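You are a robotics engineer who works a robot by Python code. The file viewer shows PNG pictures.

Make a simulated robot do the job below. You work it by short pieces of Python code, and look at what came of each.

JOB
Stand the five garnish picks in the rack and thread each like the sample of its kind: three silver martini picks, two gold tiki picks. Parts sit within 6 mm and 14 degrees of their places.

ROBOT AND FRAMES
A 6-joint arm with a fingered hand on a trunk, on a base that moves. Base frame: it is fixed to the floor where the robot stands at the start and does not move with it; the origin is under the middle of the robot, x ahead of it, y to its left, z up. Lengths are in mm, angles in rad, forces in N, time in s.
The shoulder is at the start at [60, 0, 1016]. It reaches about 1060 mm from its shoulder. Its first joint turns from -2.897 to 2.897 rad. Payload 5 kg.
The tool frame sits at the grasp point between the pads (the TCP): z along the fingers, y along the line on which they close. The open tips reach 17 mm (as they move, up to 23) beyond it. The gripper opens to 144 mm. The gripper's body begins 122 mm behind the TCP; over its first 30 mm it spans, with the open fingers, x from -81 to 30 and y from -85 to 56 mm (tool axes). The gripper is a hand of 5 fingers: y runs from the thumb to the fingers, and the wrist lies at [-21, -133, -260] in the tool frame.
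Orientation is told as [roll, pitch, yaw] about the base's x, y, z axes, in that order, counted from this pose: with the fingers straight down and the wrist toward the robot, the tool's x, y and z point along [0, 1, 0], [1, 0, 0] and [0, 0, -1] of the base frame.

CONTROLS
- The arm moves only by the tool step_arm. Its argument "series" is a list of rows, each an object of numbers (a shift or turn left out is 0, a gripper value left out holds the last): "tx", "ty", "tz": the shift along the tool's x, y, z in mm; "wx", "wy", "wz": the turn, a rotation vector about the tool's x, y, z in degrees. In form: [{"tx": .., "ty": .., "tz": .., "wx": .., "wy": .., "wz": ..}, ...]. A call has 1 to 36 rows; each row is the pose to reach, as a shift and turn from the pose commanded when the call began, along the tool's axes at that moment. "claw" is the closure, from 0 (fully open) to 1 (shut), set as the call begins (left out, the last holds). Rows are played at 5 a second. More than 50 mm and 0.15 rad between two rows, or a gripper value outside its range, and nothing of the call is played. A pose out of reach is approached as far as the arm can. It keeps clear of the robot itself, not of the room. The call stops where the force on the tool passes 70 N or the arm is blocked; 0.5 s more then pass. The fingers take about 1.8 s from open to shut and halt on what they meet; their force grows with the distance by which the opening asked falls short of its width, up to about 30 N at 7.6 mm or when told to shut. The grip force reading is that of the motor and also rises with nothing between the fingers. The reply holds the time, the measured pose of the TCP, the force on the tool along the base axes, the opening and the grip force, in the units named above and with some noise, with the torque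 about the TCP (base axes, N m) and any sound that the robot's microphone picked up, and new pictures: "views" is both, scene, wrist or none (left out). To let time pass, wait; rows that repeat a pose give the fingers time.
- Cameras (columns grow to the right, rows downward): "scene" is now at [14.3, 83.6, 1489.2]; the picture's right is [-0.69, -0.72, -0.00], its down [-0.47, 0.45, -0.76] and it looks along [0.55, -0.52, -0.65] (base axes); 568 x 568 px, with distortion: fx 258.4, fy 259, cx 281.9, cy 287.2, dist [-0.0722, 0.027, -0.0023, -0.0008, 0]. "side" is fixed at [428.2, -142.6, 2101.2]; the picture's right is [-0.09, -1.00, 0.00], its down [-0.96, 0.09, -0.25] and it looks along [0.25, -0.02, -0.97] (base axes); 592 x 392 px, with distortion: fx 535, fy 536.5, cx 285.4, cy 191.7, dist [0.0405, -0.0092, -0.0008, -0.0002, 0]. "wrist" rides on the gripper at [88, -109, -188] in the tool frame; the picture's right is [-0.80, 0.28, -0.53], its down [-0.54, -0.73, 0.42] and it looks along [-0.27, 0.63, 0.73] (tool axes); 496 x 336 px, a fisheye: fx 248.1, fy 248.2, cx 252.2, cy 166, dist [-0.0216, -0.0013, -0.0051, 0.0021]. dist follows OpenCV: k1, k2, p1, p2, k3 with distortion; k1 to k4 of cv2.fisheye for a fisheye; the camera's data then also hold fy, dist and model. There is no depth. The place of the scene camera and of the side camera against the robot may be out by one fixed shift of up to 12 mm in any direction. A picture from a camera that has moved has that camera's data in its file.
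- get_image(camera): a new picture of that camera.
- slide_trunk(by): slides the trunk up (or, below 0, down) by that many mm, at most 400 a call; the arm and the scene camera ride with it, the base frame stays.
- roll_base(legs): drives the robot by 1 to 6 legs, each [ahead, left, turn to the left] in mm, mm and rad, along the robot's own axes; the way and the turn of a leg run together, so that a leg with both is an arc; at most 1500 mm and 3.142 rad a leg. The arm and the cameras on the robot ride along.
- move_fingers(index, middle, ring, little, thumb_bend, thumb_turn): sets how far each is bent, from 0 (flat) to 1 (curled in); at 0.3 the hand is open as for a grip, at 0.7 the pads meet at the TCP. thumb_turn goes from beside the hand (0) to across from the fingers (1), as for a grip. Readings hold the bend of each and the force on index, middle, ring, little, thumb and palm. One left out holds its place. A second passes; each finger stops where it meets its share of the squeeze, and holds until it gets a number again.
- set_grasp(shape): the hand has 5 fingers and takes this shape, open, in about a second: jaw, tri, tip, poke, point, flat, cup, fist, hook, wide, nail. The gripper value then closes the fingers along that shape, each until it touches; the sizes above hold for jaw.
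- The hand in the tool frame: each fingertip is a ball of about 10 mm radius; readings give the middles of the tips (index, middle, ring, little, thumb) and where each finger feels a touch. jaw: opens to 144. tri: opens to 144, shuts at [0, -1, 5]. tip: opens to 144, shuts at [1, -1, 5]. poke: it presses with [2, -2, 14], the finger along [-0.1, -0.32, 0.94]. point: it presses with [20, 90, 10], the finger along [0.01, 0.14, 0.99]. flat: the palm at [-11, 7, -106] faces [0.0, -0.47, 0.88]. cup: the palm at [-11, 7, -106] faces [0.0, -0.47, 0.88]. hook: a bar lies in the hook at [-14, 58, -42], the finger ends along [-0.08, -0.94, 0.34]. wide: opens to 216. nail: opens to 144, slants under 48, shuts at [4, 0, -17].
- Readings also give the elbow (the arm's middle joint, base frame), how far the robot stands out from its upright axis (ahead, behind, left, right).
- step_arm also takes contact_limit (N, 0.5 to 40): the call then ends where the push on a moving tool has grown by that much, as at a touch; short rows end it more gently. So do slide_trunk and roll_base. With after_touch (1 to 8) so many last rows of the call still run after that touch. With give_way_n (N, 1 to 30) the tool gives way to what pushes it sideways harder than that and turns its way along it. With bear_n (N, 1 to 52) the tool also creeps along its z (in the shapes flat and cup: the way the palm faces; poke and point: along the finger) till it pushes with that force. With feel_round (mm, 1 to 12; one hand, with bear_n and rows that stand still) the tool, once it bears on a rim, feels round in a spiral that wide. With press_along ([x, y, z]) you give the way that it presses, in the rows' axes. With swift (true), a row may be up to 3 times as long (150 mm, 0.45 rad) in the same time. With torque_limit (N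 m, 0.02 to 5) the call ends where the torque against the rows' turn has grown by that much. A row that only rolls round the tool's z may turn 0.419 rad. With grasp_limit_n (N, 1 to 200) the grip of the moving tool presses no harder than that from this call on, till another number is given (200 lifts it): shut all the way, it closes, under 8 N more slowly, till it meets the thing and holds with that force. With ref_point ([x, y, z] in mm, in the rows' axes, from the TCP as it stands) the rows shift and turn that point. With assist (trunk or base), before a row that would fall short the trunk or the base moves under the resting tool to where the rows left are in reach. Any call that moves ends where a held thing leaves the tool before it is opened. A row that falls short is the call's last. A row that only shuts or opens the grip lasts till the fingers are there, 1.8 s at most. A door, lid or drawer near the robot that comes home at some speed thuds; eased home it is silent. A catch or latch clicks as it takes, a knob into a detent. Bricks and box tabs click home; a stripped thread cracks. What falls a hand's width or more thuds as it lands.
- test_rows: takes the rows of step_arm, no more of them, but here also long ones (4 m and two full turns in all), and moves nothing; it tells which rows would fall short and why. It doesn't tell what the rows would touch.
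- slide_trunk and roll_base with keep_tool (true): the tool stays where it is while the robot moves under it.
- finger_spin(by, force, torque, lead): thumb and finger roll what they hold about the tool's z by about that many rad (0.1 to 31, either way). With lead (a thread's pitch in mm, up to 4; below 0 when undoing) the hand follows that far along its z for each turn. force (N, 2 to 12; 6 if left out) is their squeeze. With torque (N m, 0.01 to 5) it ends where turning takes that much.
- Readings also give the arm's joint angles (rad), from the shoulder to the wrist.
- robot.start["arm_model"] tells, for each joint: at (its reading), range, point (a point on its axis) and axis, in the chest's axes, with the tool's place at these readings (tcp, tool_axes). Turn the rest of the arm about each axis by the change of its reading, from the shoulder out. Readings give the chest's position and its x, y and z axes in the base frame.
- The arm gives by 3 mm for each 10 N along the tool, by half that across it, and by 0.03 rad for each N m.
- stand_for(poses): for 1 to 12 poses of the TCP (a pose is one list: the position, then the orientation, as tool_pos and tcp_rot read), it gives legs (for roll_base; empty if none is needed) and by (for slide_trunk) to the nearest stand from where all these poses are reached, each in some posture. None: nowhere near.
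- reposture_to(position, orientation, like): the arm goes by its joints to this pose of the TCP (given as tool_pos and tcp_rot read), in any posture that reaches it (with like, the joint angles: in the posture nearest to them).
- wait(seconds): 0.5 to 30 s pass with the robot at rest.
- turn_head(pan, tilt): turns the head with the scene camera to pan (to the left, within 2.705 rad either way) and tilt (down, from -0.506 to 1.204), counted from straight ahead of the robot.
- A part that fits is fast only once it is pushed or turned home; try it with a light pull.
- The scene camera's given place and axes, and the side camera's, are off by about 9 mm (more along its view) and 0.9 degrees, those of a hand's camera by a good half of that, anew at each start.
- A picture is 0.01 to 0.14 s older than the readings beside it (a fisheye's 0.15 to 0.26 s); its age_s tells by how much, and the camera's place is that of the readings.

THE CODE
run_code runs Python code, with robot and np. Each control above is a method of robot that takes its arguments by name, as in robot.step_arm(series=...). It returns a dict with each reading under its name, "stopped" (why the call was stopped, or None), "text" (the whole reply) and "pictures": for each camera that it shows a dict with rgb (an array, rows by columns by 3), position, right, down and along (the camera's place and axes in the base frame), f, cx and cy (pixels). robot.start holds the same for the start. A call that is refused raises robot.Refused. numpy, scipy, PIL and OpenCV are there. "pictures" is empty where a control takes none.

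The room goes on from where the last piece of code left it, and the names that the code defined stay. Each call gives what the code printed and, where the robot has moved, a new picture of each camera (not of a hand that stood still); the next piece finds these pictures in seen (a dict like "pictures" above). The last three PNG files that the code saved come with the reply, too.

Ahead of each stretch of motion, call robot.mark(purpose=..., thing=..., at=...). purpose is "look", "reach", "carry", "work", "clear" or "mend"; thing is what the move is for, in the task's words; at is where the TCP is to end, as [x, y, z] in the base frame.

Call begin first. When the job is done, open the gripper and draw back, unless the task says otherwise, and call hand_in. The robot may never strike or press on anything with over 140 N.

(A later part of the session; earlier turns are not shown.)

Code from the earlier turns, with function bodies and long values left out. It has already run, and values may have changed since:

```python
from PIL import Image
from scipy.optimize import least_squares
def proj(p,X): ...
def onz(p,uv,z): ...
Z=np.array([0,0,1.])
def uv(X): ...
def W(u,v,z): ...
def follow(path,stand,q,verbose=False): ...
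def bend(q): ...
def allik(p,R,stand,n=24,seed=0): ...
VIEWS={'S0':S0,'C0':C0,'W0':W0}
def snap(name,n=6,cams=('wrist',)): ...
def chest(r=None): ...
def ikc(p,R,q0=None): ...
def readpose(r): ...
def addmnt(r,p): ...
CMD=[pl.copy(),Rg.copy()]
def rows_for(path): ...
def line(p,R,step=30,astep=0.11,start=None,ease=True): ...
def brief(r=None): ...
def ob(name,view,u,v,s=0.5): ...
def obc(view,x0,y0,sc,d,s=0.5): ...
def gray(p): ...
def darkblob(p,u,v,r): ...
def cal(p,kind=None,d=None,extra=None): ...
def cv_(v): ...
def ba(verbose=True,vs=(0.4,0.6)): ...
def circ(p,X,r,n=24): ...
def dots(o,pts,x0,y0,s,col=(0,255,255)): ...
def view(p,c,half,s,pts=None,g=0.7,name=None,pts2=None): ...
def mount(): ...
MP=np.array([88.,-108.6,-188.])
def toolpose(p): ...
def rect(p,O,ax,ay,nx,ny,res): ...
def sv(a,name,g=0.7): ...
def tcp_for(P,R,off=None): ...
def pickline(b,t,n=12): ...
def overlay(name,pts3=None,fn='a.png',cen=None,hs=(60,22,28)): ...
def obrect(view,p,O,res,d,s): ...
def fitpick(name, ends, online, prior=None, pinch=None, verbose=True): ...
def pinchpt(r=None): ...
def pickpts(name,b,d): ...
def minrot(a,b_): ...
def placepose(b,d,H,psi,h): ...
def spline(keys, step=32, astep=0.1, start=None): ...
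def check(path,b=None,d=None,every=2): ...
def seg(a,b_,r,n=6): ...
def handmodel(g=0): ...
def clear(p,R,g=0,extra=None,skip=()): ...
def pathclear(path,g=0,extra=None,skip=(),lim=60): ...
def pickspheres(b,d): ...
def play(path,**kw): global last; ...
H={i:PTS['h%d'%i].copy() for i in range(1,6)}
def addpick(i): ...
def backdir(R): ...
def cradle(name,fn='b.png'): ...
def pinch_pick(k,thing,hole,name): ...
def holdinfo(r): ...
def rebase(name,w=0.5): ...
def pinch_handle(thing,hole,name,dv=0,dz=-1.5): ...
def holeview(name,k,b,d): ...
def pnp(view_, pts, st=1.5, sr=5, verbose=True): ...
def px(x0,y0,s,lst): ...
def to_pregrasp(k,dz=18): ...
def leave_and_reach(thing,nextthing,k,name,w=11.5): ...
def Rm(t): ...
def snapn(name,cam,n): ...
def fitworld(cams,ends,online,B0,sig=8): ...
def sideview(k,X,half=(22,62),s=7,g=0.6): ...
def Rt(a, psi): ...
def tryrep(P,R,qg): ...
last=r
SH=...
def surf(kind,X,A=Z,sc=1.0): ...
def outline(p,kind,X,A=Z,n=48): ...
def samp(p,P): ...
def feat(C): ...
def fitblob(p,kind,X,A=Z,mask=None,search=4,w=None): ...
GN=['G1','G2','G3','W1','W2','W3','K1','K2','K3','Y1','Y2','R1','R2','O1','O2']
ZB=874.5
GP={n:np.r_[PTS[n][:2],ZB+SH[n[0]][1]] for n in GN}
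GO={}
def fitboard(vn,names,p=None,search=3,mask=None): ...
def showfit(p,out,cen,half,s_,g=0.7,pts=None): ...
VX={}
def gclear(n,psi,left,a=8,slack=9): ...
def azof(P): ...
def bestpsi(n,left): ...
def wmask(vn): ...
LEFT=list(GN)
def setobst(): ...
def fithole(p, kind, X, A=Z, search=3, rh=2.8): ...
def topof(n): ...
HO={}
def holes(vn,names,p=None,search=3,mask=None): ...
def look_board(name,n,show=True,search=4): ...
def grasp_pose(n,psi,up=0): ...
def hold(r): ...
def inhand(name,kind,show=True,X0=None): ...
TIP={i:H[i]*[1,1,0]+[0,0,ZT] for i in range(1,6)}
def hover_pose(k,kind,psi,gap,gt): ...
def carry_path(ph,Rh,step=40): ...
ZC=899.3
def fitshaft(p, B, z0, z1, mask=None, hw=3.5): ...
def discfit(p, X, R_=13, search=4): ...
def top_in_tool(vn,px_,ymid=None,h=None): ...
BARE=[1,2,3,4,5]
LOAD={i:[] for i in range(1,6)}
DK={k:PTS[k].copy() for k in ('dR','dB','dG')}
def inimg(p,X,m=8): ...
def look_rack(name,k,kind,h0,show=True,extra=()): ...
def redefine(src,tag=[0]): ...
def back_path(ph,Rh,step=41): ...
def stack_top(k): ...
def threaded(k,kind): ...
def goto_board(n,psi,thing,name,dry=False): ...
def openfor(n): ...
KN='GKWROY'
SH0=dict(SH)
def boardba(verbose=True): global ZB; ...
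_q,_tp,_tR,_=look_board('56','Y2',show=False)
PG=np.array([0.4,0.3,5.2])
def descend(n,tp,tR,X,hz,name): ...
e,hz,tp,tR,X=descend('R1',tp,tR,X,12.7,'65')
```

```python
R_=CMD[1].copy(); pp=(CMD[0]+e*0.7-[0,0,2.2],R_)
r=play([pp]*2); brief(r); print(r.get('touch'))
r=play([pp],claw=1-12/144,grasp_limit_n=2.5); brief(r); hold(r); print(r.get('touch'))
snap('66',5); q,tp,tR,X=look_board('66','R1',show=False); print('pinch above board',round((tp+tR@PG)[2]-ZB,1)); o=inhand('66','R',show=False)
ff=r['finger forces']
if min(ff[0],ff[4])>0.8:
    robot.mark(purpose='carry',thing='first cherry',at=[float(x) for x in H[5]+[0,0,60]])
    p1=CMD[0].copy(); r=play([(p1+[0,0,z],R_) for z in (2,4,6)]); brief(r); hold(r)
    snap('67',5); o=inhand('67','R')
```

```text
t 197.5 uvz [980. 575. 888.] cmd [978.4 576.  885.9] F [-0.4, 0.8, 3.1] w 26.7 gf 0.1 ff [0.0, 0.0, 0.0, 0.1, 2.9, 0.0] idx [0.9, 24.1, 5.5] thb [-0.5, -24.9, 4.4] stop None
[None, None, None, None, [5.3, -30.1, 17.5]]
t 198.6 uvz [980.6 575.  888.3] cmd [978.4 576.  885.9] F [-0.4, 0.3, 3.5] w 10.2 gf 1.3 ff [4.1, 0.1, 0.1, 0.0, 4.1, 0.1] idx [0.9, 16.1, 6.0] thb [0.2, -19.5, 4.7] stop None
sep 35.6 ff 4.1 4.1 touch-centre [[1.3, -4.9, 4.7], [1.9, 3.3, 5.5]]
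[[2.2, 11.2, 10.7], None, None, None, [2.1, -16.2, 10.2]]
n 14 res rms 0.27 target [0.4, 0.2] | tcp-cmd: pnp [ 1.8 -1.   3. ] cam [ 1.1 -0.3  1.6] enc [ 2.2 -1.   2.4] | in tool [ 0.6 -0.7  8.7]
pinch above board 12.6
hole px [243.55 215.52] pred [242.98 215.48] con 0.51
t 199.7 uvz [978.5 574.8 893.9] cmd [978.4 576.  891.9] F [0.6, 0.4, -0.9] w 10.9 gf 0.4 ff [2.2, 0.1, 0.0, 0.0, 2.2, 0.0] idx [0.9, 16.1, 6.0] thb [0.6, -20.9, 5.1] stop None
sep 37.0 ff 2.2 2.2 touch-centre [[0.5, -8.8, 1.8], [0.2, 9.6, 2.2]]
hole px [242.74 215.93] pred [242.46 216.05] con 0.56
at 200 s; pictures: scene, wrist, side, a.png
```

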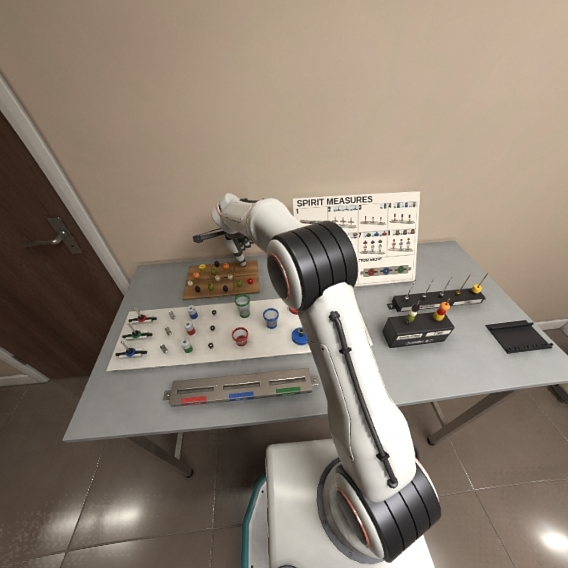

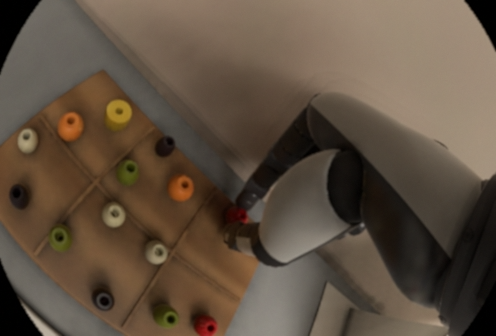

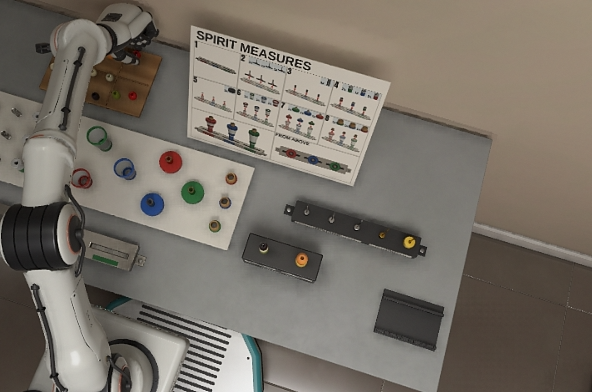

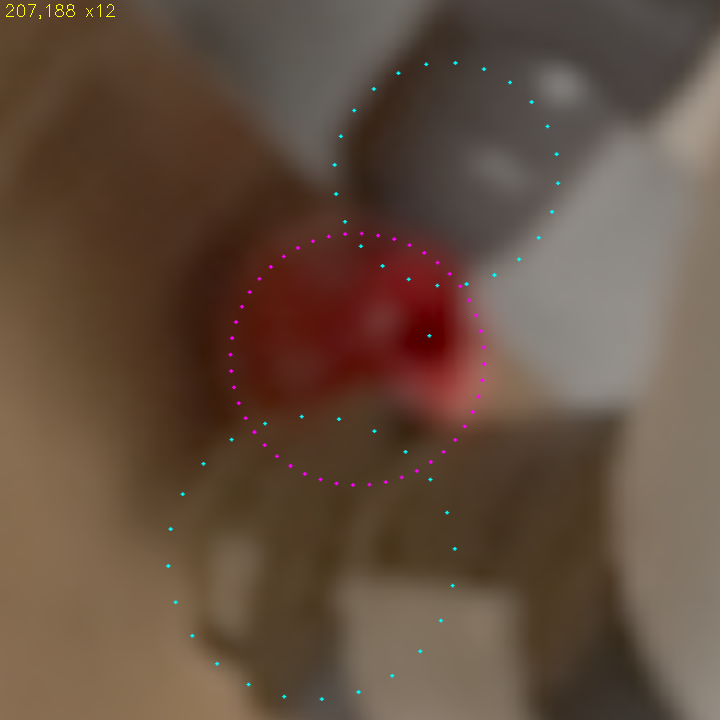

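```python
p1=CMD[0].copy(); r=play([(p1+[0,0,z],R_) for z in (3,7,11,14)]); brief(r); hold(r)
snap('68',5); o=inhand('68','R')
```

```text
t 200.8 uvz [978.8 574.3 906.7] cmd [978.4 576.  905.9] F [-0.3, 1.2, 0.3] w 11.0 gf 0.2 ff [2.1, 0.0, 0.0, 0.1, 2.2, 0.1] idx [1.3, 15.7, 6.1] thb [0.6, -20.9, 5.1] stop None
sep 36.6 ff 2.1 2.2 touch-centre [[-0.4, -8.1, 1.8], [0.7, 10.0, 0.8]]
hole px [243.12 216.04] pred [242.2  216.14] con 0.59
at 201 s; pictures: scene, wrist, side, a.png
```

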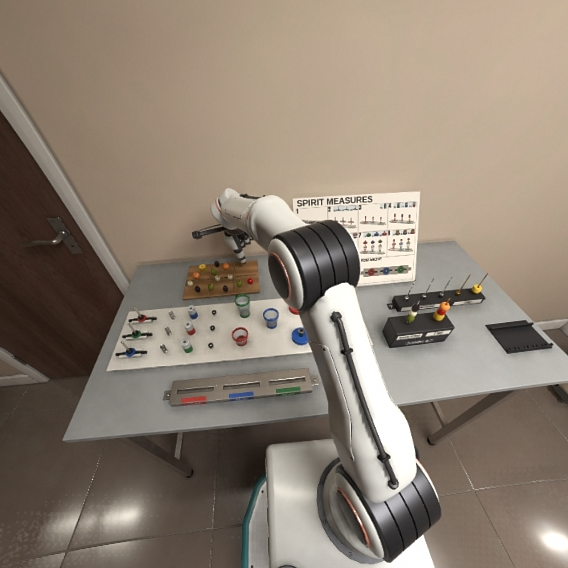

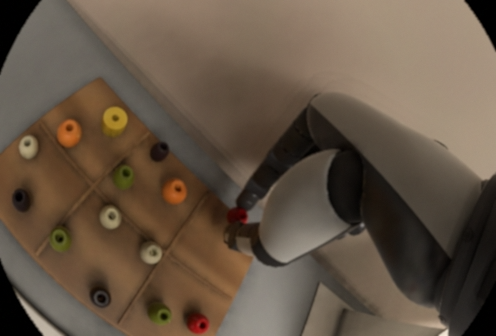

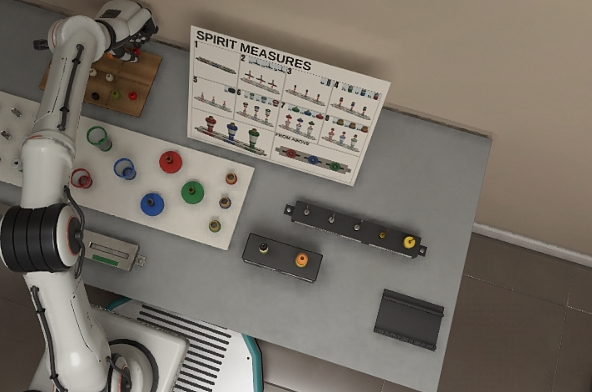

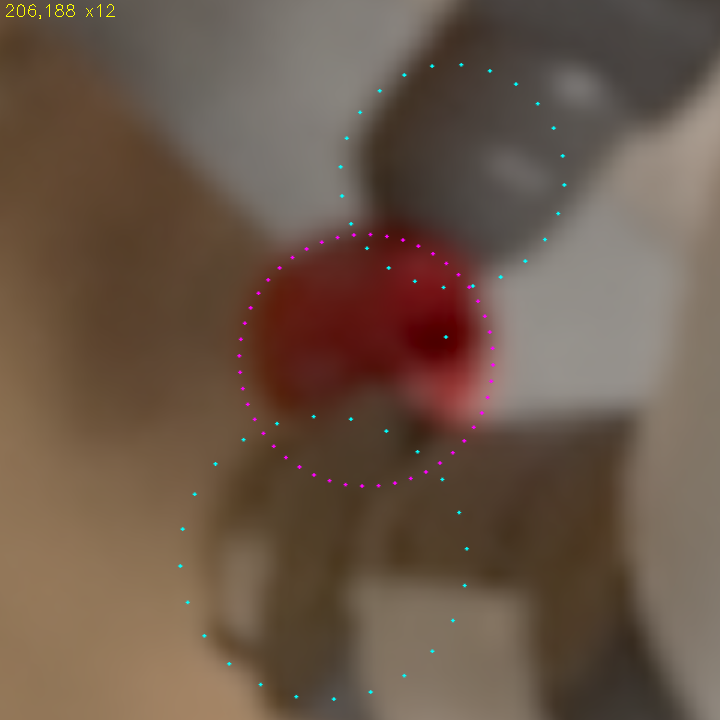

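```python
def carry(n,k,h0,name,psi=-20,gap=10,bias=None):
    kind=n[0]; up=CMD[1].T@Z; gt=PG+up*(h0-SH[kind][1])
    ph,Rh=hover_pose(k,kind,psi,gap,gt); ph=ph+(RB if bias is None else bias); path=carry_path(ph,Rh,41)
    if n in LEFT: LEFT.remove(n)
    setobst(); check(path); cl=pathclear(path,11,(gt[None],np.array([12.])),lim=16)
    assert len(path)<=36 and min(v[0] for kk,v in cl.items() if kk!='pick%d'%k)>6
    r=play(path); brief(r); hold(r)
    snap(name,6); return look_rack(name,k,kind,h0)
RB=W(2.0,2.0,-1.0)
dX,gap,q,tp,tR=carry('R1',5,5.6,'69')
```

```text
rows 24 ik worst 0.0 margin [1.97 1.28 0.51 2.27 2.01 1.99]
clearance {'pick5': (2, 23)}
t 206.7 uvz [ 731.5 -184.4 1007. ] cmd [ 732.8 -185.2 1004.8] F [0.6, 0.1, 0.9] w 11.4 gf 0.4 ff [1.9, 0.1, 0.0, 0.1, 2.0, 0.0] idx [1.3, 15.7, 6.1] thb [0.6, -20.9, 5.1] stop None
sep 36.6 ff 1.9 2.0 touch-centre [[0.2, -7.5, 2.1], [-0.2, 9.4, 1.9]]
hole px [243.13 215.91] pred [242.21 216.1 ] con 0.63
res {1: [0.1, 0.2], 2: [-0.3, -0.2], 3: [-0.1, -0.2], 4: [0.1, -0.0], 'dB': [0.1, 0.1], 'dG': [0.1, 0.1]} | tcp-cmd pnp [-2.6 -2.3  1.9] cam [0.1 0.6 1.2] enc [-1.3  0.8  2.2]
top above pinch 6.5 prior 5.6 T [-0.4 -1.3 -0.3] shaft n 10 lat [ 0.1  0.1 -0. ] | hole-tip [-2.3  0.2] along -1.2 gap 10.8
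at 207 s; pictures: scene, wrist, side, a.png
```

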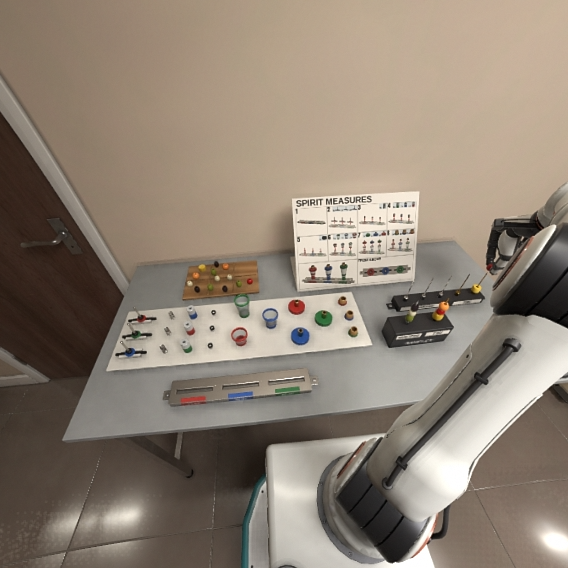

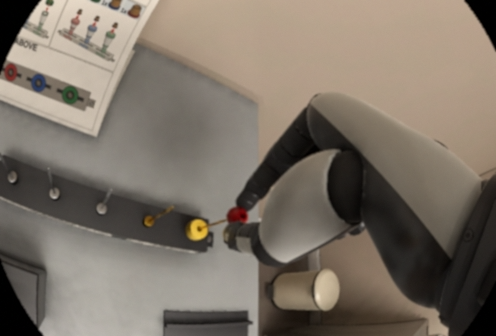

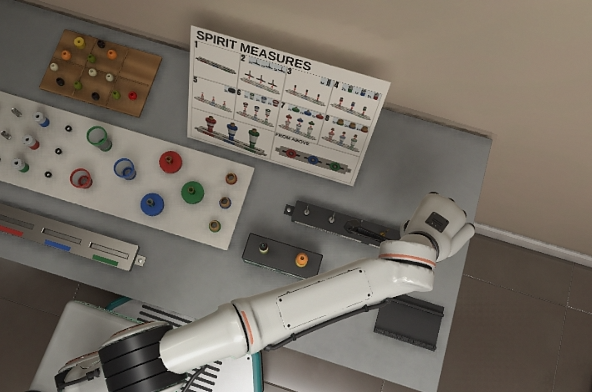

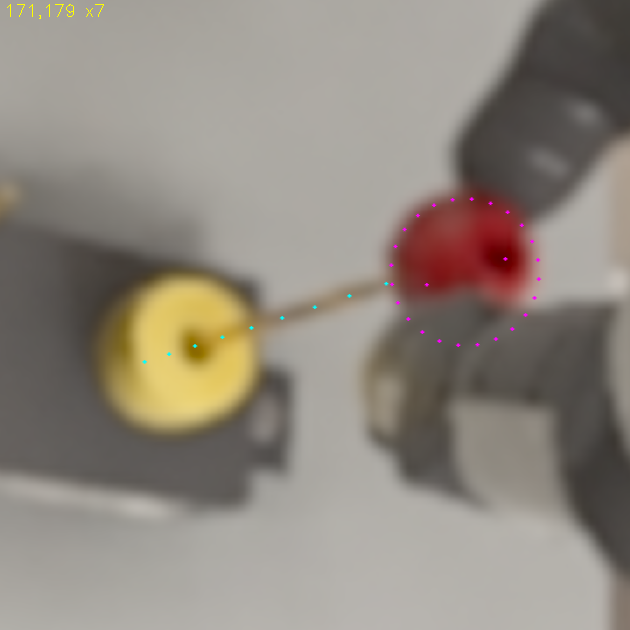

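```python
snap('69',12)
def tipmask(vn,ri=8.6,rt=10.8):
    p=cal(VIEWS[vn]); tp,tR=toolpose(VIEWS[vn]); ft=np.array(VIEWS[vn]['read']['fingertips'])
    S=np.array([ft[0],ft[0]+[0.3,6,-5],ft[0]+[0.6,12,-10],ft[4],ft[4]+[0.6,-4,-7],ft[4]+[1.2,-8,-14],ft[4]+[2,-12,-22],ft[4]+[2,-16,-30]]); rr=np.array([ri]*3+[rt]*5)
    C=proj(p,tp+S@tR.T); rad=p['f']*rr/np.linalg.norm(S-MP,axis=1)*1.02+2.2
    return lambda Q:(np.linalg.norm(Q[:,None]-C[None],axis=2)>rad).all(1)
ims=[]
for vn in ('W65','W68','W69'):
    p=cal(VIEWS[vn]); t0,R0=toolpose(VIEWS[vn]); Xg=t0+R0@np.array([0.9,-0.8,8.8]); oh=fithole(p,'R',Xg,search=3); ob_=fitblob(p,'R',Xg,mask=tipmask(vn),search=2)
    print(vn,'hole',oh['uv'].round(2),'centre',ob_['uv'].round(2),'gr',round(ob_['gr'],2),'rms',round(ob_['rms'],2),'n',round(ob_['n']),'diff',(oh['uv']-ob_['uv']).round(2),'upright',(proj(p,Xg+[0,0,SH['R'][1]])[0]-proj(p,Xg)[0]).round(2))
    ims.append(view(p,(237,216),16,18,pts=np.array([oh['uv'],ob_['uv']]),pts2=ob_['Q'][ob_['ok']],g=0.45))
Image.fromarray(np.hstack(ims)).save('a.png')
```

```text
W65 hole [242.61 215.09] centre [236.76 216.51] gr -0.13 rms 0.11 n 32 diff [ 5.84 -1.42] upright [ 5.74 -1.88]
W68 hole [243.11 216.05] centre [236.74 217.11] gr -0.04 rms 0.1 n 18 diff [ 6.37 -1.06] upright [ 5.75 -1.88]
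W69 hole [243.11 215.88] centre [236.97 216.48] gr -0.26 rms 0.19 n 23 diff [ 6.14 -0.6 ] upright [ 5.76 -1.94]
at 207 s; pictures: a.png
```

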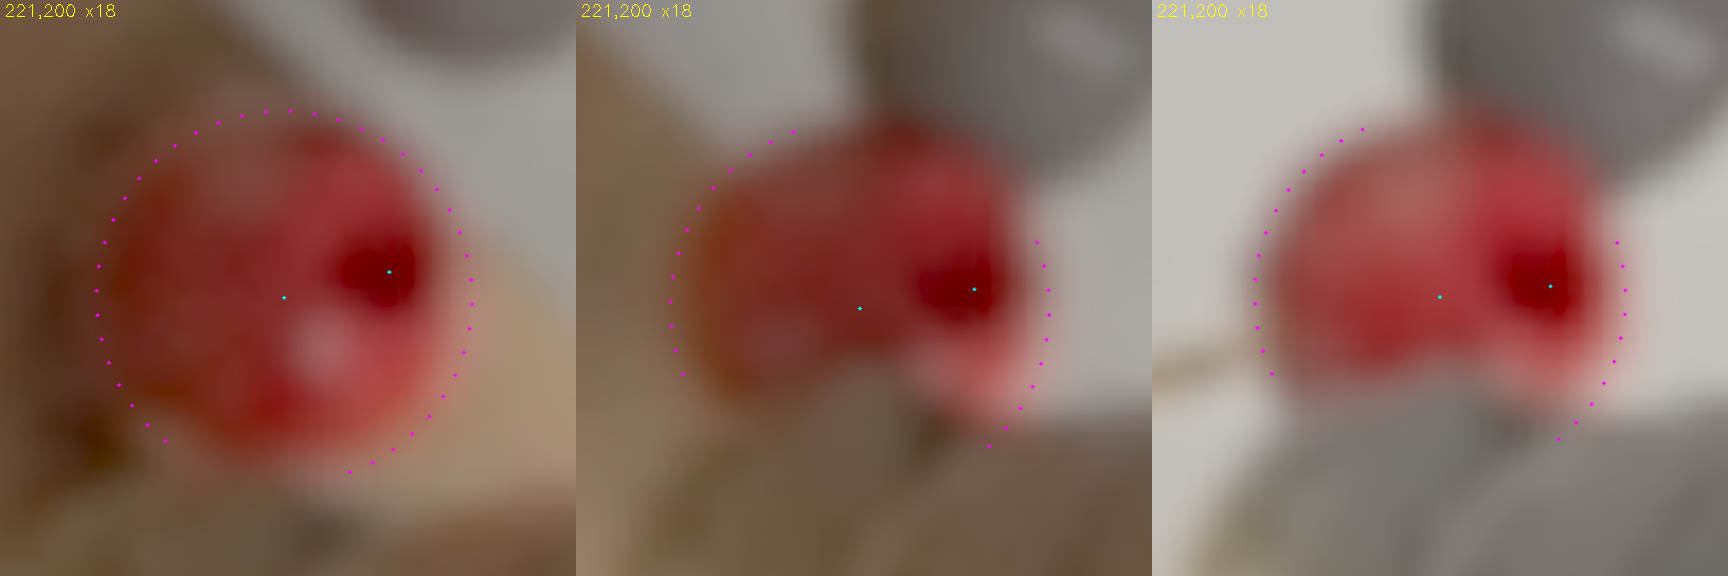

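```python
def garnish_in_tool(vn,kind,h0):
    p=cal(VIEWS[vn]); t0,R0=toolpose(VIEWS[vn]); ft=np.array(VIEWS[vn]['read']['fingertips']); pg=(ft[0]+ft[4])/2+[0,1.0,0]; h=SH[kind][1]; up=R0.T@Z
    Xg=t0+R0@(pg+up*(h0-h)); oh=fithole(p,kind,Xg,search=3); ob_=fitblob(p,kind,Xg,mask=tipmask(vn),search=2.5)
    upr=proj(p,Xg+h*Z)[0]-proj(p,Xg)[0]; d_=oh['uv']-ob_['uv']-upr
    wo=0.0 if ob_['n']<12 or ob_['rms']>0.4 else 1.0
    tl=np.clip(d_-HB.get(kind,np.zeros(2)),-2,2)*0.65*wo
    cpx=oh['uv']-upr-tl                       # centre of the body
    C1,h1,_=top_in_tool(vn,cpx); C,_,_=top_in_tool(vn,cpx,h=0.6*(h0-h)+0.4*h1)
    Xc=t0+R0@C; J=np.c_[proj(p,Xc+[1,0,0])[0]-proj(p,Xc)[0],proj(p,Xc+[0,1,0])[0]-proj(p,Xc)[0]]; dxy=np.linalg.solve(J,tl)
    A=np.r_[dxy,h]; A/=np.linalg.norm(A)
    print('hole',oh['uv'].round(1),'con',round(oh['con'],2),'outline n',round(ob_['n']),'rms',round(ob_['rms'],2),'gr',round(ob_['gr'],2),'hole-outline',d_.round(1),'tilt',np.degrees(uv(A)[0][:2]).round(1),'top above pinch',round(h1+h,1),'prior',round(h0,1))
    return C,R0.T@A,oh,ob_
HB={'R':np.array([0.05,0.3])}
def rack_pose(vn):
    p=cal(VIEWS[vn]); mk=wmask(vn); q=p
    for it in range(2):
        pts=[]; nm=[]
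        for i in BARE:
            X=np.r_[H[i][:2],ZC]
            if inimg(q,X) and mk(proj(q,X)).all():
                o=fitblob(q,'C',X,search=4 if it==0 else 0.5,w=1.8,mask=mk)
                if o['rms']<0.35 and abs(o['gr'])<0.7: pts.append((X,*o['uv'],0.35)); nm.append(i)
        for d_,X in DK.items():
            if inimg(q,X,12) and mk(proj(q,X)+12*np.array([[1,0],[0,1],[0,0]])).all(): pts.append((X,*discfit(q,X),0.4)); nm.append(d_)
        q,tp,tR=pnp(vn,pts,st=2.0,sr=4,verbose=False)
    return q,tp,tR,{a:(np.array(b_[1:3])-proj(q,b_[0])[0]).round(1).tolist() for a,b_ in zip(nm,pts)}
def look_rack(name,k,kind,h0,show=True):
    vn='W'+name; mk=wmask(vn); q,tp,tR,res=rack_pose(vn); h=SH[kind][1]
    C,A,oh,ob_=garnish_in_tool(vn,kind,h0); Xg=tp+tR@C; A=tR@A; Xb=Xg-A*h
    Qo=outline(q,kind,Xg,A)[0]; cg=Qo.mean(0); rg=np.linalg.norm(Qo-cg,axis=1).max()+1
    z0=stack_top(k)+(20 if LOAD[k] else 22)
    sf=fitshaft(q,H[k],z0,974,lambda Q:mk(Q)&(np.linalg.norm(Q-cg,axis=1)>rg)); g_=[x for x in sf if x[3]>6 and x[4]<0.6*x[3]+3]
    lat=np.zeros(3)
    if len(g_)>=2:
        off=np.median([x[2] for x in g_[-6:]]); X=np.r_[H[k][:2],g_[-1][0]]; c_=proj(q,X)[0]; t=proj(q,X+Z)[0]-c_; t/=np.linalg.norm(t)
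        e=np.cross(X-q['position'],Z); e/=np.linalg.norm(e); lat=e*off/((proj(q,X+e)[0]-c_)@np.array([-t[1],t[0]]))
    dX=Xb-TIP[k]-lat; vd=(TIP[k]-q['position'])*[1,1,0]; vd/=np.linalg.norm(vd); t0,_=toolpose(VIEWS[vn]); rp,_=readpose(last)
    print('res',res,'| tcp-cmd pnp',uv(tp-CMD[0])[0].round(1),'cam',uv(t0-CMD[0])[0].round(1),'enc',uv(rp-CMD[0])[0].round(1))
    print('shaft n',len(g_),'lat',uv(lat)[0][:2].round(1),'| lower hole - tip',uv(dX)[0][:2].round(1),'along',round(dX@vd,1),'gap',round(dX[2],1),'| centre - tip',uv(Xg-TIP[k]-lat)[0][:2].round(1))
    if show:
        ax=H[k]+lat+np.outer(np.arange(10,100,10),Z); gx=np.array([Xg+A*h,Xg,Xb])
        a=view(q,(proj(q,H[k]+[0,0,30])[0]+oh['uv'])/2,35,8,pts=proj(q,ax),pts2=np.vstack([Qo[::2],proj(q,gx)]),g=0.55); Image.fromarray(a).save('a.png')
    return dX*[1,1,0],dX[2],q,tp,tR
def approach(dX,gap,k,kind,h0,name,to=3.0):
    assert np.linalg.norm(dX)<6 and 6<gap<17,(dX,gap)
    p0=CMD[0].copy(); R_=CMD[1].copy(); dz=np.array([0,0,-(gap-to)]); c_=-0.85*dX
    r=play([(p0+c_*0.7+dz*0.35,R_),(p0+c_+dz*0.8,R_),(p0+c_+dz,R_)]); brief(r)
    snap(name,6); return look_rack(name,k,kind,h0)
dX,gap,q,tp,tR=look_rack('69',5,'R',5.6,show=False)
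dX,gap,q,tp,tR=approach(dX,gap,5,'R',5.6,'70')
```

```text
hole [243.1 215.9] con 0.63 outline n 23 rms 0.19 gr -0.27 hole-outline [0.4 1.3] tilt [-3.7 -1.9] top above pinch 7.2 prior 5.6
res {1: [0.1, 0.2], 2: [-0.3, -0.2], 3: [-0.0, -0.2], 4: [0.1, -0.0], 'dB': [0.1, 0.1], 'dG': [0.1, 0.1]} | tcp-cmd pnp [-2.7 -2.3  1.9] cam [0.1 0.6 1.2] enc [-1.3  0.8  2.2]
shaft n 10 lat [0.1 0.1] | lower hole - tip [-1.2  1. ] along -1.4 gap 11.1 | centre - tip [-1.8  0.7]
t 207.5 uvz [ 731.5 -185.5  998. ] cmd [ 733.9 -186.   996.7] F [0.0, -0.2, 0.0] w 11.4 gf 0.3 ff [2.1, 0.0, 0.0, 0.1, 2.1, 0.1] idx [1.3, 15.7, 6.1] thb [0.6, -20.9, 5.1] stop None
hole [243.1 215.9] con 0.63 outline n 22 rms 0.19 gr -0.27 hole-outline [0.4 1.3] tilt [-3.5 -2. ] top above pinch 7.2 prior 5.6
res {1: [0.1, 0.1], 2: [-0.3, -0.1], 3: [-0.0, -0.3], 4: [0.1, 0.1], 'dB': [0.1, 0.1], 'dG': [0.1, 0.2]} | tcp-cmd pnp [-1.6 -0.6  3.4] cam [-0.2  1.8  0.8] enc [-2.3  0.5  1.3]
shaft n 6 lat [0.2 0.1] | lower hole - tip [0.8 1.8] along -1.2 gap 4.5 | centre - tip [0.2 1.4]
at 208 s; pictures: scene, wrist, side, a.png
```

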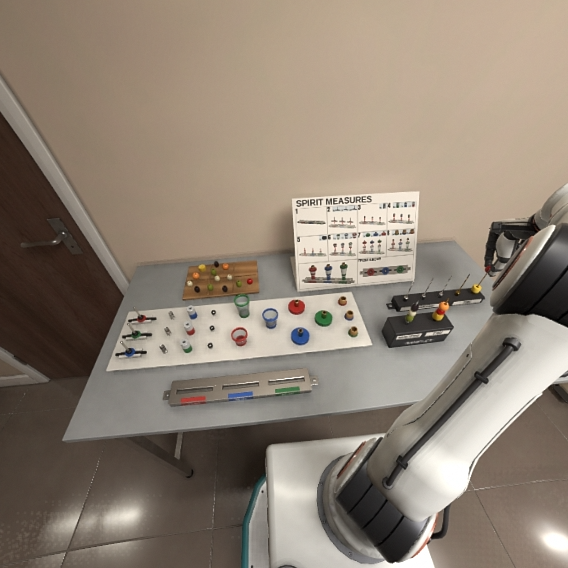

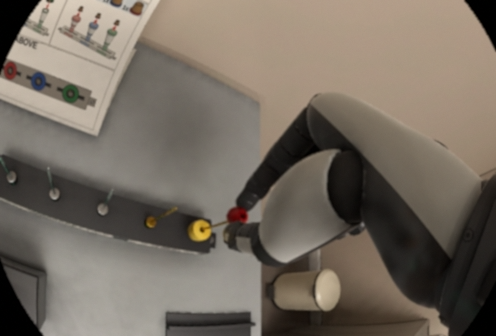

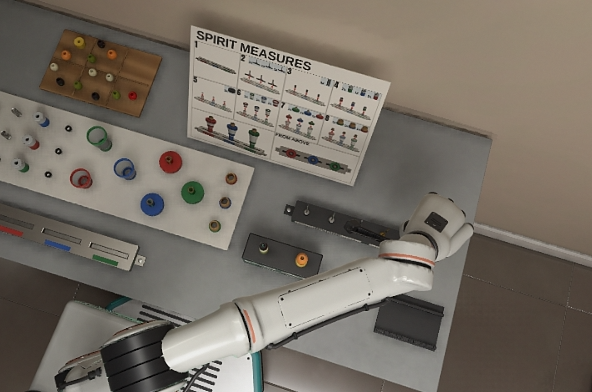

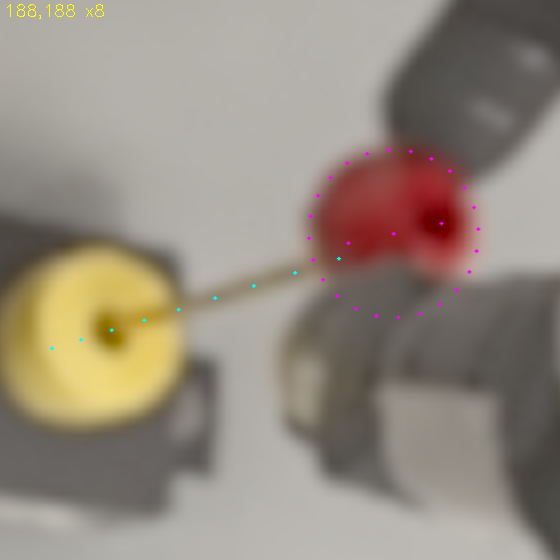

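```python
def insert(dX,gap,k,kind,h0,name,thing,gain=(0.85,)):
    assert np.linalg.norm(dX)<3.0 and 1<gap<7,(dX,gap)
    h=SH[kind][1]; zb=max(978-34+h0-2*h, stack_top(k)+max(3,h0+13-2*h+5))   # where the underside is when let go
    D=gap+978-zb; p0=CMD[0].copy(); R_=CMD[1].copy(); c_=-gain[0]*dX
    zs=[0.5,2]+list(np.linspace(5,D,int(np.ceil((D-5)/4.9))+1))
    robot.mark(purpose='carry',thing=thing,at=[float(x) for x in p0+c_-[0,0,D]])
    r=play([(p0+c_-[0,0,z],R_) for z in zs],contact_limit=1.7); brief(r); hold(r)
    snap(name,4); vn='W'+name; q,tp,tR,res=rack_pose(vn); ff=r['finger forces']
    ok=r['stopped'] is None and min(ff[0],ff[4])>0.8
    a=view(q,(232,218),35,8,pts=proj(q,H[k]+np.outer(np.arange(10,100,10),Z)),g=0.55); Image.fromarray(a).save('a.png')
    print('descent',round(D,1),'tcp-cmd pnp',uv(tp-CMD[0])[0].round(1),'ok',ok); return ok
def release(k,kind,name,thing):
    p0=CMD[0].copy(); R_=CMD[1].copy()
    robot.mark(purpose='clear',thing=thing,at=[float(x) for x in np.r_[p0[:2],1004]])
    r=play([(p0,R_)],claw=1-(2*SH[kind][0]+7)/144,grasp_limit_n=200); brief(r); threaded(k,kind)
    snap(name,4); vn='W'+name; q,tp,tR,res=rack_pose(vn); Xg=np.r_[H[k][:2],stack_top(k)-SH[kind][1]]
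    a=view(q,(232,218),35,8,pts=proj(q,H[k]+np.outer(np.arange(10,100,10),Z)),pts2=outline(q,kind,Xg)[0][::2],g=0.55)
    Image.fromarray(np.hstack([np.array(Image.open('a.png'))[:,:,:3],a])).save('a.png')
if insert(dX*np.array([1,1,1]),gap,5,'R',5.6,'71','first cherry'): release(5,'R','72','first cherry')
```

```text
t 210.5 uvz [ 732.1 -186.7  946.5] cmd [ 733.2 -187.5  945.6] F [0.5, -0.2, 0.6] w 11.4 gf 0.4 ff [2.0, 0.1, 0.0, 0.0, 1.9, 0.1] idx [1.3, 15.7, 6.1] thb [0.6, -20.9, 5.1] stop None
sep 36.6 ff 2.0 1.9 touch-centre [[-0.8, -8.1, 2.0], [0.4, 9.5, 1.9]]
descent 51.1 tcp-cmd pnp [-2.1 -1.   2.5] ok True
t 211.8 uvz [ 732.2 -186.8  946.9] cmd [ 733.2 -187.5  945.6] F [0.4, -0.2, 0.2] w 27.8 gf 0.0 ff [0.1, 0.1, 0.0, 0.0, 0.0, 0.0] idx [1.6, 23.2, 6.8] thb [0.1, -25.9, 3.9] stop None
at 212 s; pictures: scene, wrist, side, a.png
```

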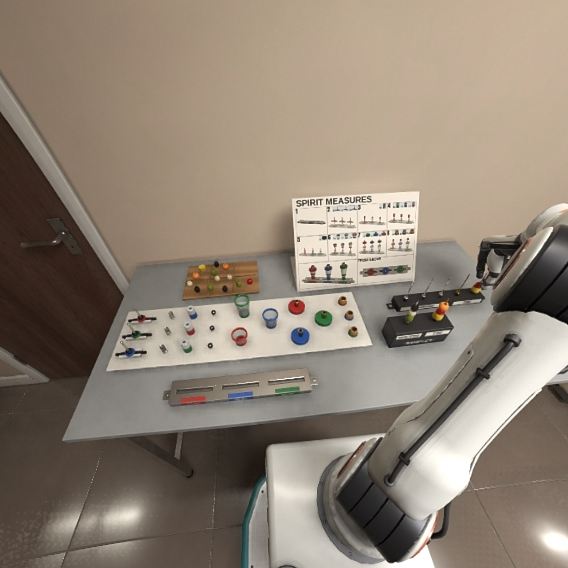

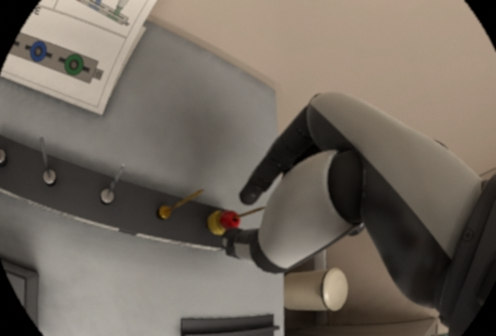

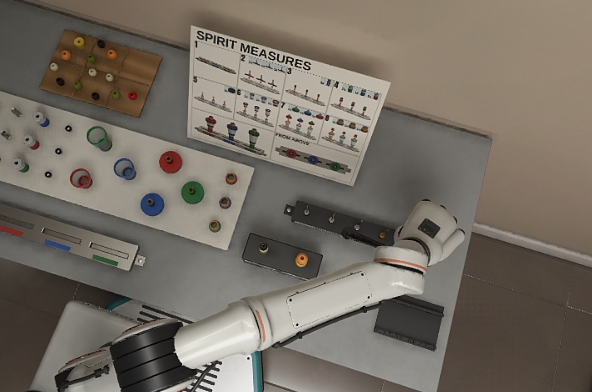

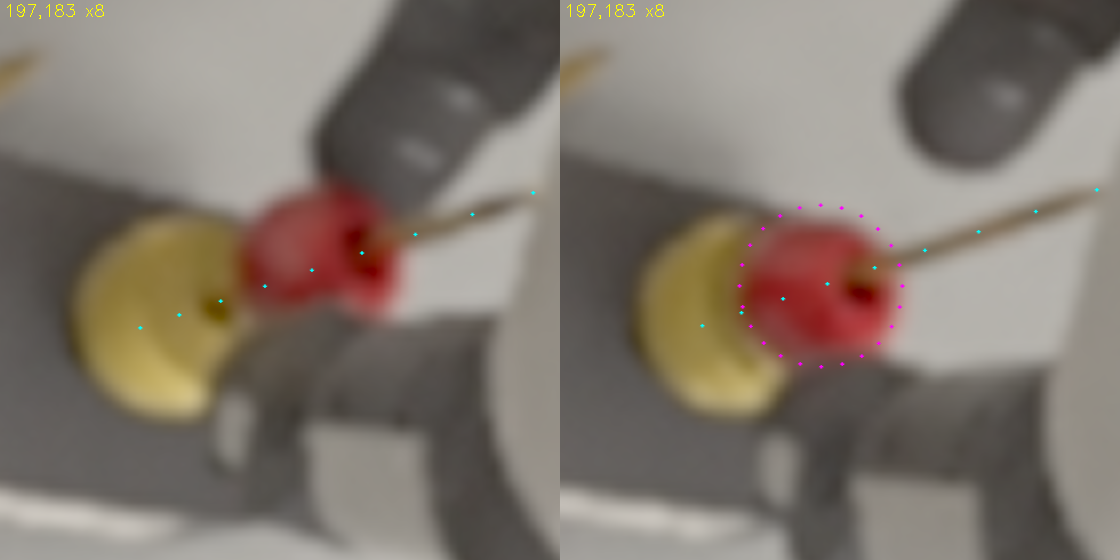

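```python
q,tp,tR,X=goto_board('O1',40,'first orange ball','73')
e,hz,tp,tR,X=descend('O1',tp,tR,X,12.0,'74')
```

```text
rows 28 ik worst 0.0 margin [1.97 1.33 0.56 2.6  1.99 1.97]
clearance {'pick5': (9, 0)}
t 218.6 uvz [920.3 740.  922.5] cmd [921.1 739.6 922.8] F [-0.4, -0.4, 0.0] w 31.9 gf 0.1 ff [0.0, 0.0, 0.0, 0.0, 0.0, 0.0] idx [0.8, 25.7, 5.1] thb [-0.1, -27.2, 4.4] stop None
n 6 res rms 0.18 target [-0.0, -0.4] | tcp-cmd: pnp [ 1.2  1.  -0.7] cam [ 0.9  1.5 -0.7] enc [-0.7  0.3 -0.3] | in tool [ 5.7 -0.6 40.3]
t 220.0 uvz [920.4 740.  888.9] cmd [920.1 739.  889.1] F [0.5, 0.3, -0.2] w 31.9 gf 0.0 ff [0.0, 0.0, 0.0, 0.0, 0.0, 0.1] idx [0.8, 25.7, 5.1] thb [-0.1, -27.2, 4.4] stop None
n 5 res rms 0.34 target [0.2, -0.3] | tcp-cmd: pnp [ 2.6 -0.8  2.1] cam [ 1.6  0.2 -0.1] enc [ 0.4  1.  -0.2] | in tool [3.2 0.4 9.4]
pinch above board 14.8 garnish-pinch uv [-1.3  1.7] tool [2.1 0.1] touch None
at 220 s; pictures: scene, wrist, side, a.png
```

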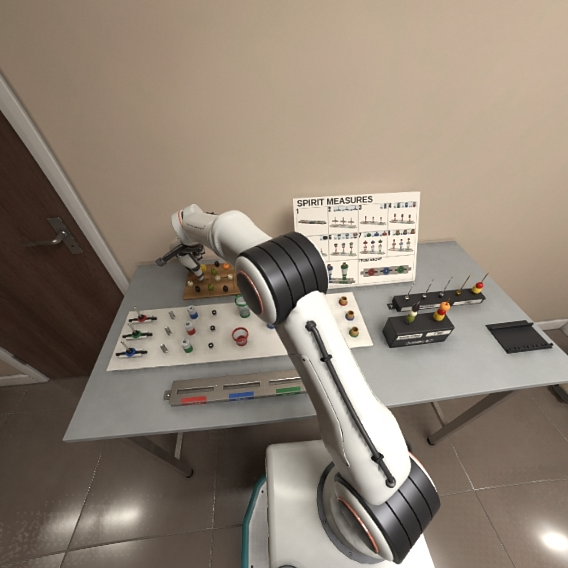

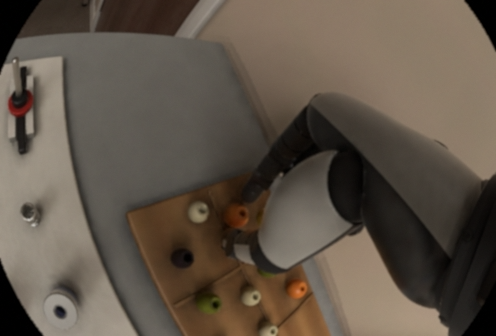

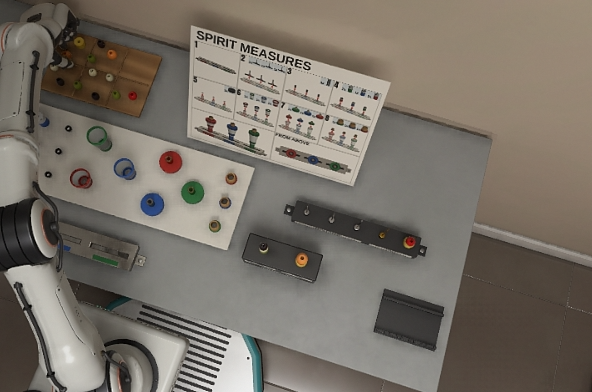

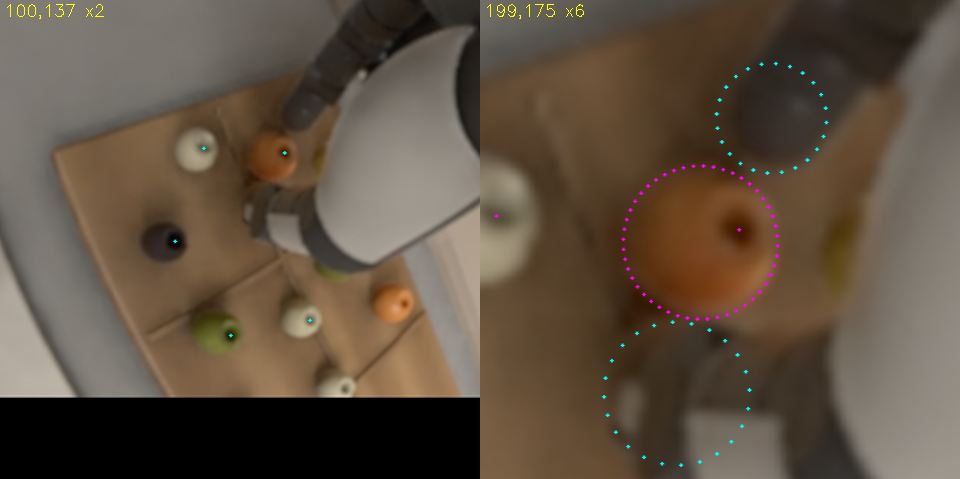

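```python
SH['O']=(11.9,SH['O'][1],12.3)
def at_touch(name,n,hz=12.7):
    # garnish relative to the pinch, from its hole, with the pinch at a known height over the board
    vn='W'+name; p=cal(VIEWS[vn]); t0,R0=toolpose(VIEWS[vn]); h=SH[n[0]][1]; P=t0+R0@PG
    o=fithole(p,n[0],P+[0,0,h-hz],search=4); T=np.ravel(onz(p,o['uv'],P[2]-hz+2*h)); e=(T-P)*[1,1,0]
    print('hole',o['uv'].round(1),'con',round(o['con'],2),'garnish-pinch uv',uv(e)[0][:2].round(1),'tool',(R0.T@e)[:2].round(1)); return e,o
def touching(r): ff=r['finger forces']; return max(ff[0],ff[4])
def settle(e,hz,n,name):
    R_=CMD[1].copy(); pp=(CMD[0]+e*0.75-[0,0,np.clip(hz-12.7,0,2.5)*0.75+0.4],R_)
    r=play([pp]*2); brief(r); print('touch',r.get('touch')); snap(name,4)
    hz=12.7 if touching(r)>0.35 else 13.2
    e,o=at_touch(name,n,hz); return e,hz,o
def pinch(n,k,thing,name,e=None,lim=2.5):
    R_=CMD[1].copy(); pp=(CMD[0]+(0 if e is None else e),R_)
    r=play([pp]*(1 if e is None else 5),claw=1-(2*SH[n[0]][0]-8.5)/144,grasp_limit_n=lim); brief(r); hold(r)
    ff=r['finger forces']
    if min(ff[0],ff[4])<0.8: print('NO GRIP'); return False
    robot.mark(purpose='carry',thing=thing,at=[float(x) for x in H[k]+[0,0,60]])
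    p1=CMD[0].copy(); r=play([(p1+[0,0,z],R_) for z in (3,9,17,22)]); brief(r); hold(r); ff=r['finger forces']
    snap(name,4); return min(ff[0],ff[4])>0.8
def show_inhand(name,kind,h0):
    vn='W'+name; C,A,oh,ob_=garnish_in_tool(vn,kind,h0); p=cal(VIEWS[vn]); print('centre in tool',C.round(1))
    view(p,(237,216),22,10,pts=np.array([oh['uv'],ob_['uv']]),pts2=ob_['Q'][ob_['ok']],g=0.5,name='a.png')
e,hz,o=settle(e*0.85,14.3,'O1','75')
if np.linalg.norm(e)<1.6:
    if pinch('O1',5,'first orange ball','76'): h0=2*SH['O'][1]-hz; show_inhand('76','O',h0)
```

```text
t 220.6 uvz [920.4 739.8 887.4] cmd [919.2 740.1 887.5] F [-0.3, 1.0, 1.1] w 31.9 gf 0.1 ff [0.6, 0.0, 0.0, 0.0, 0.1, 0.0] idx [0.8, 25.7, 5.1] thb [-0.1, -27.2, 4.4] stop None
touch [[4.0, 27.6, 18.4], None, None, None, None]
hole [244.1 213.8] con 0.53 garnish-pinch uv [-1.1  0.6] tool [ 1.1 -0.5]
t 221.5 uvz [920.7 739.9 888.7] cmd [919.2 740.1 887.5] F [-1.3, 0.2, 1.7] w 19.6 gf 2.4 ff [1.7, 0.1, 0.0, 0.0, 4.3, 0.0] idx [0.8, 19.1, 5.8] thb [0.1, -23.0, 5.0] stop None
sep 42.1 ff 1.7 4.3 touch-centre [[1.1, -8.8, 0.6], [-3.0, 3.3, 7.8]]
t 222.7 uvz [919.8 739.7 908.6] cmd [919.2 740.1 909.5] F [-0.4, -0.6, 0.3] w 18.7 gf 2.6 ff [2.4, 0.0, 0.0, 0.0, 2.5, 0.0] idx [0.8, 19.1, 5.8] thb [0.8, -22.2, 5.1] stop None
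sep 41.3 ff 2.4 2.5 touch-centre [[1.6, -8.0, 1.3], [1.0, 10.4, 0.7]]
hole [243.9 214.4] con 0.49 outline n 14 rms 0.16 gr -0.12 hole-outline [-0.7  1. ] tilt [-4.5 -2.4] top above pinch 9.2 prior 7.9
centre in tool [ 1.8 -0.1  7.2]
at 223 s; pictures: scene, wrist, side, a.png
```

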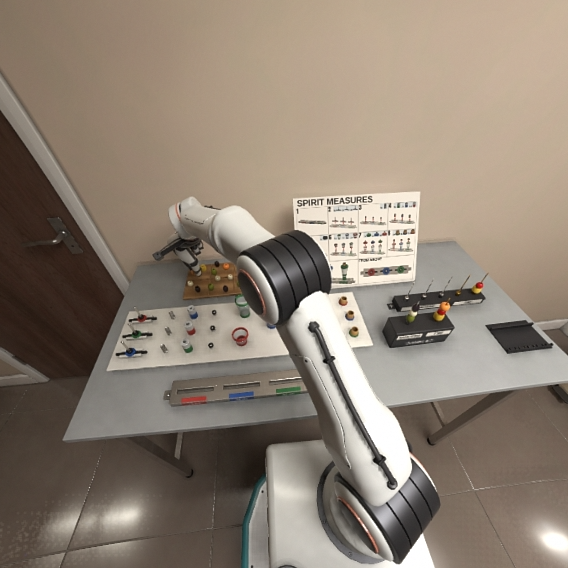

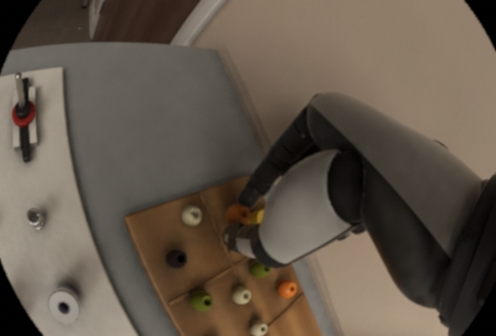

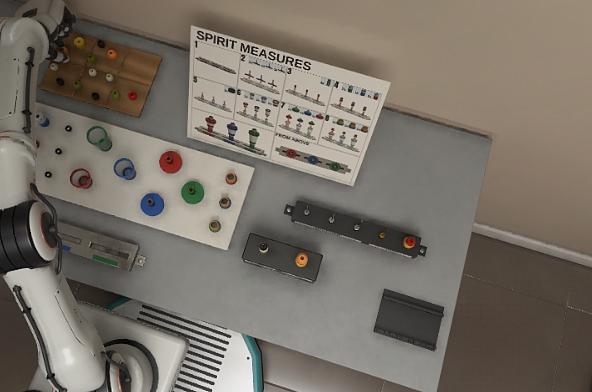

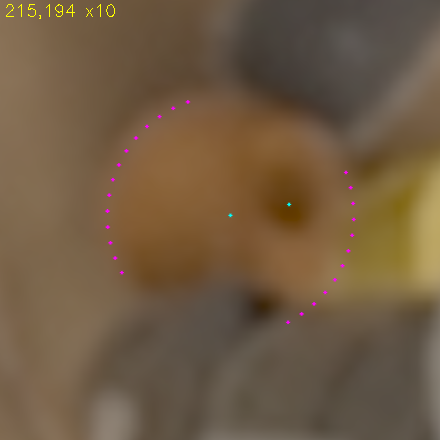

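```python
RB=W(2.7,0.3,-1.5); BL=W(0.85,1.5,0)
def approach(dX,gap,k,kind,h0,name,to=2.3):
    assert np.linalg.norm(dX)<6.5 and 6<gap<17,(dX,gap)
    p0=CMD[0].copy(); R_=CMD[1].copy(); dz=np.array([0,0,-(gap-to)]); c_=-0.95*(dX+BL)
    r=play([(p0+c_*0.7+dz*0.35,R_),(p0+c_+dz*0.8,R_),(p0+c_+dz,R_)]); brief(r)
    snap(name,6); o=look_rack(name,k,kind,h0); print('drift beyond command',uv(o[0]-dX-c_)[0][:2].round(1)); return o
dX,gap,q,tp,tR=carry('O1',5,h0,'77')
dX,gap,q,tp,tR=approach(dX,gap,5,'O',h0,'78')
```

```text
rows 27 ik worst 0.0 margin [1.96 1.32 0.55 2.53 2.   1.99]
clearance {'pick5': (2, 26)}
t 229.3 uvz [ 730.3 -187.8 1004.4] cmd [ 733.5 -186.9 1004.4] F [-0.5, 0.0, 0.1] w 18.5 gf 2.0 ff [2.4, 0.0, 0.1, 0.1, 2.4, 0.0] idx [0.8, 19.1, 5.8] thb [-0.2, -21.3, 4.5] stop None
sep 40.4 ff 2.4 2.4 touch-centre [[1.5, -8.3, 0.9], [1.6, 8.9, 1.4]]
hole [244.  214.2] con 0.66 outline n 25 rms 0.11 gr -0.34 hole-outline [-0.6  1.2] tilt [-5.   2.4] top above pinch 8.5 prior 7.9
res {1: [0.0, 0.1], 2: [-0.3, -0.1], 3: [-0.0, -0.2], 4: [0.1, 0.0], 'dB': [0.1, 0.2], 'dG': [0.1, 0.2]} | tcp-cmd pnp [-3.3 -2.1  0.2] cam [-1.7  0.9 -1.8] enc [-3.2 -0.9 -0. ]
shaft n 7 lat [0.1 0.1] | lower hole - tip [ 0.4 -1.2] along 1.2 gap 9.1 | centre - tip [-0.5 -0.7]
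t 230.2 uvz [ 730.7 -188.4  997.5] cmd [ 732.3 -187.2  997.6] F [0.0, 0.1, 0.1] w 18.5 gf 3.1 ff [2.3, 0.0, 0.0, 0.0, 2.2, 0.0] idx [0.8, 19.1, 5.8] thb [-0.2, -21.3, 4.5] stop None
hole [244.1 214.3] con 0.66 outline n 25 rms 0.11 gr -0.31 hole-outline [-0.5  1.2] tilt [-4.8  2. ] top above pinch 8.4 prior 7.9
res {1: [0.1, 0.1], 2: [-0.3, -0.1], 3: [-0.1, -0.2], 4: [0.1, -0.1], 'dB': [0.1, 0.1], 'dG': [0.1, 0.2]} | tcp-cmd pnp [-2.1 -1.4  1.6] cam [-0.4  1.4 -0.6] enc [-1.6 -1.1 -0.1]
shaft n 3 lat [0.3 0.1] | lower hole - tip [ 0.2 -0.8] along 0.8 gap 3.6 | centre - tip [-0.7 -0.5]
drift beyond command [1.  0.6]
at 230 s; pictures: scene, wrist, side, a.png
```

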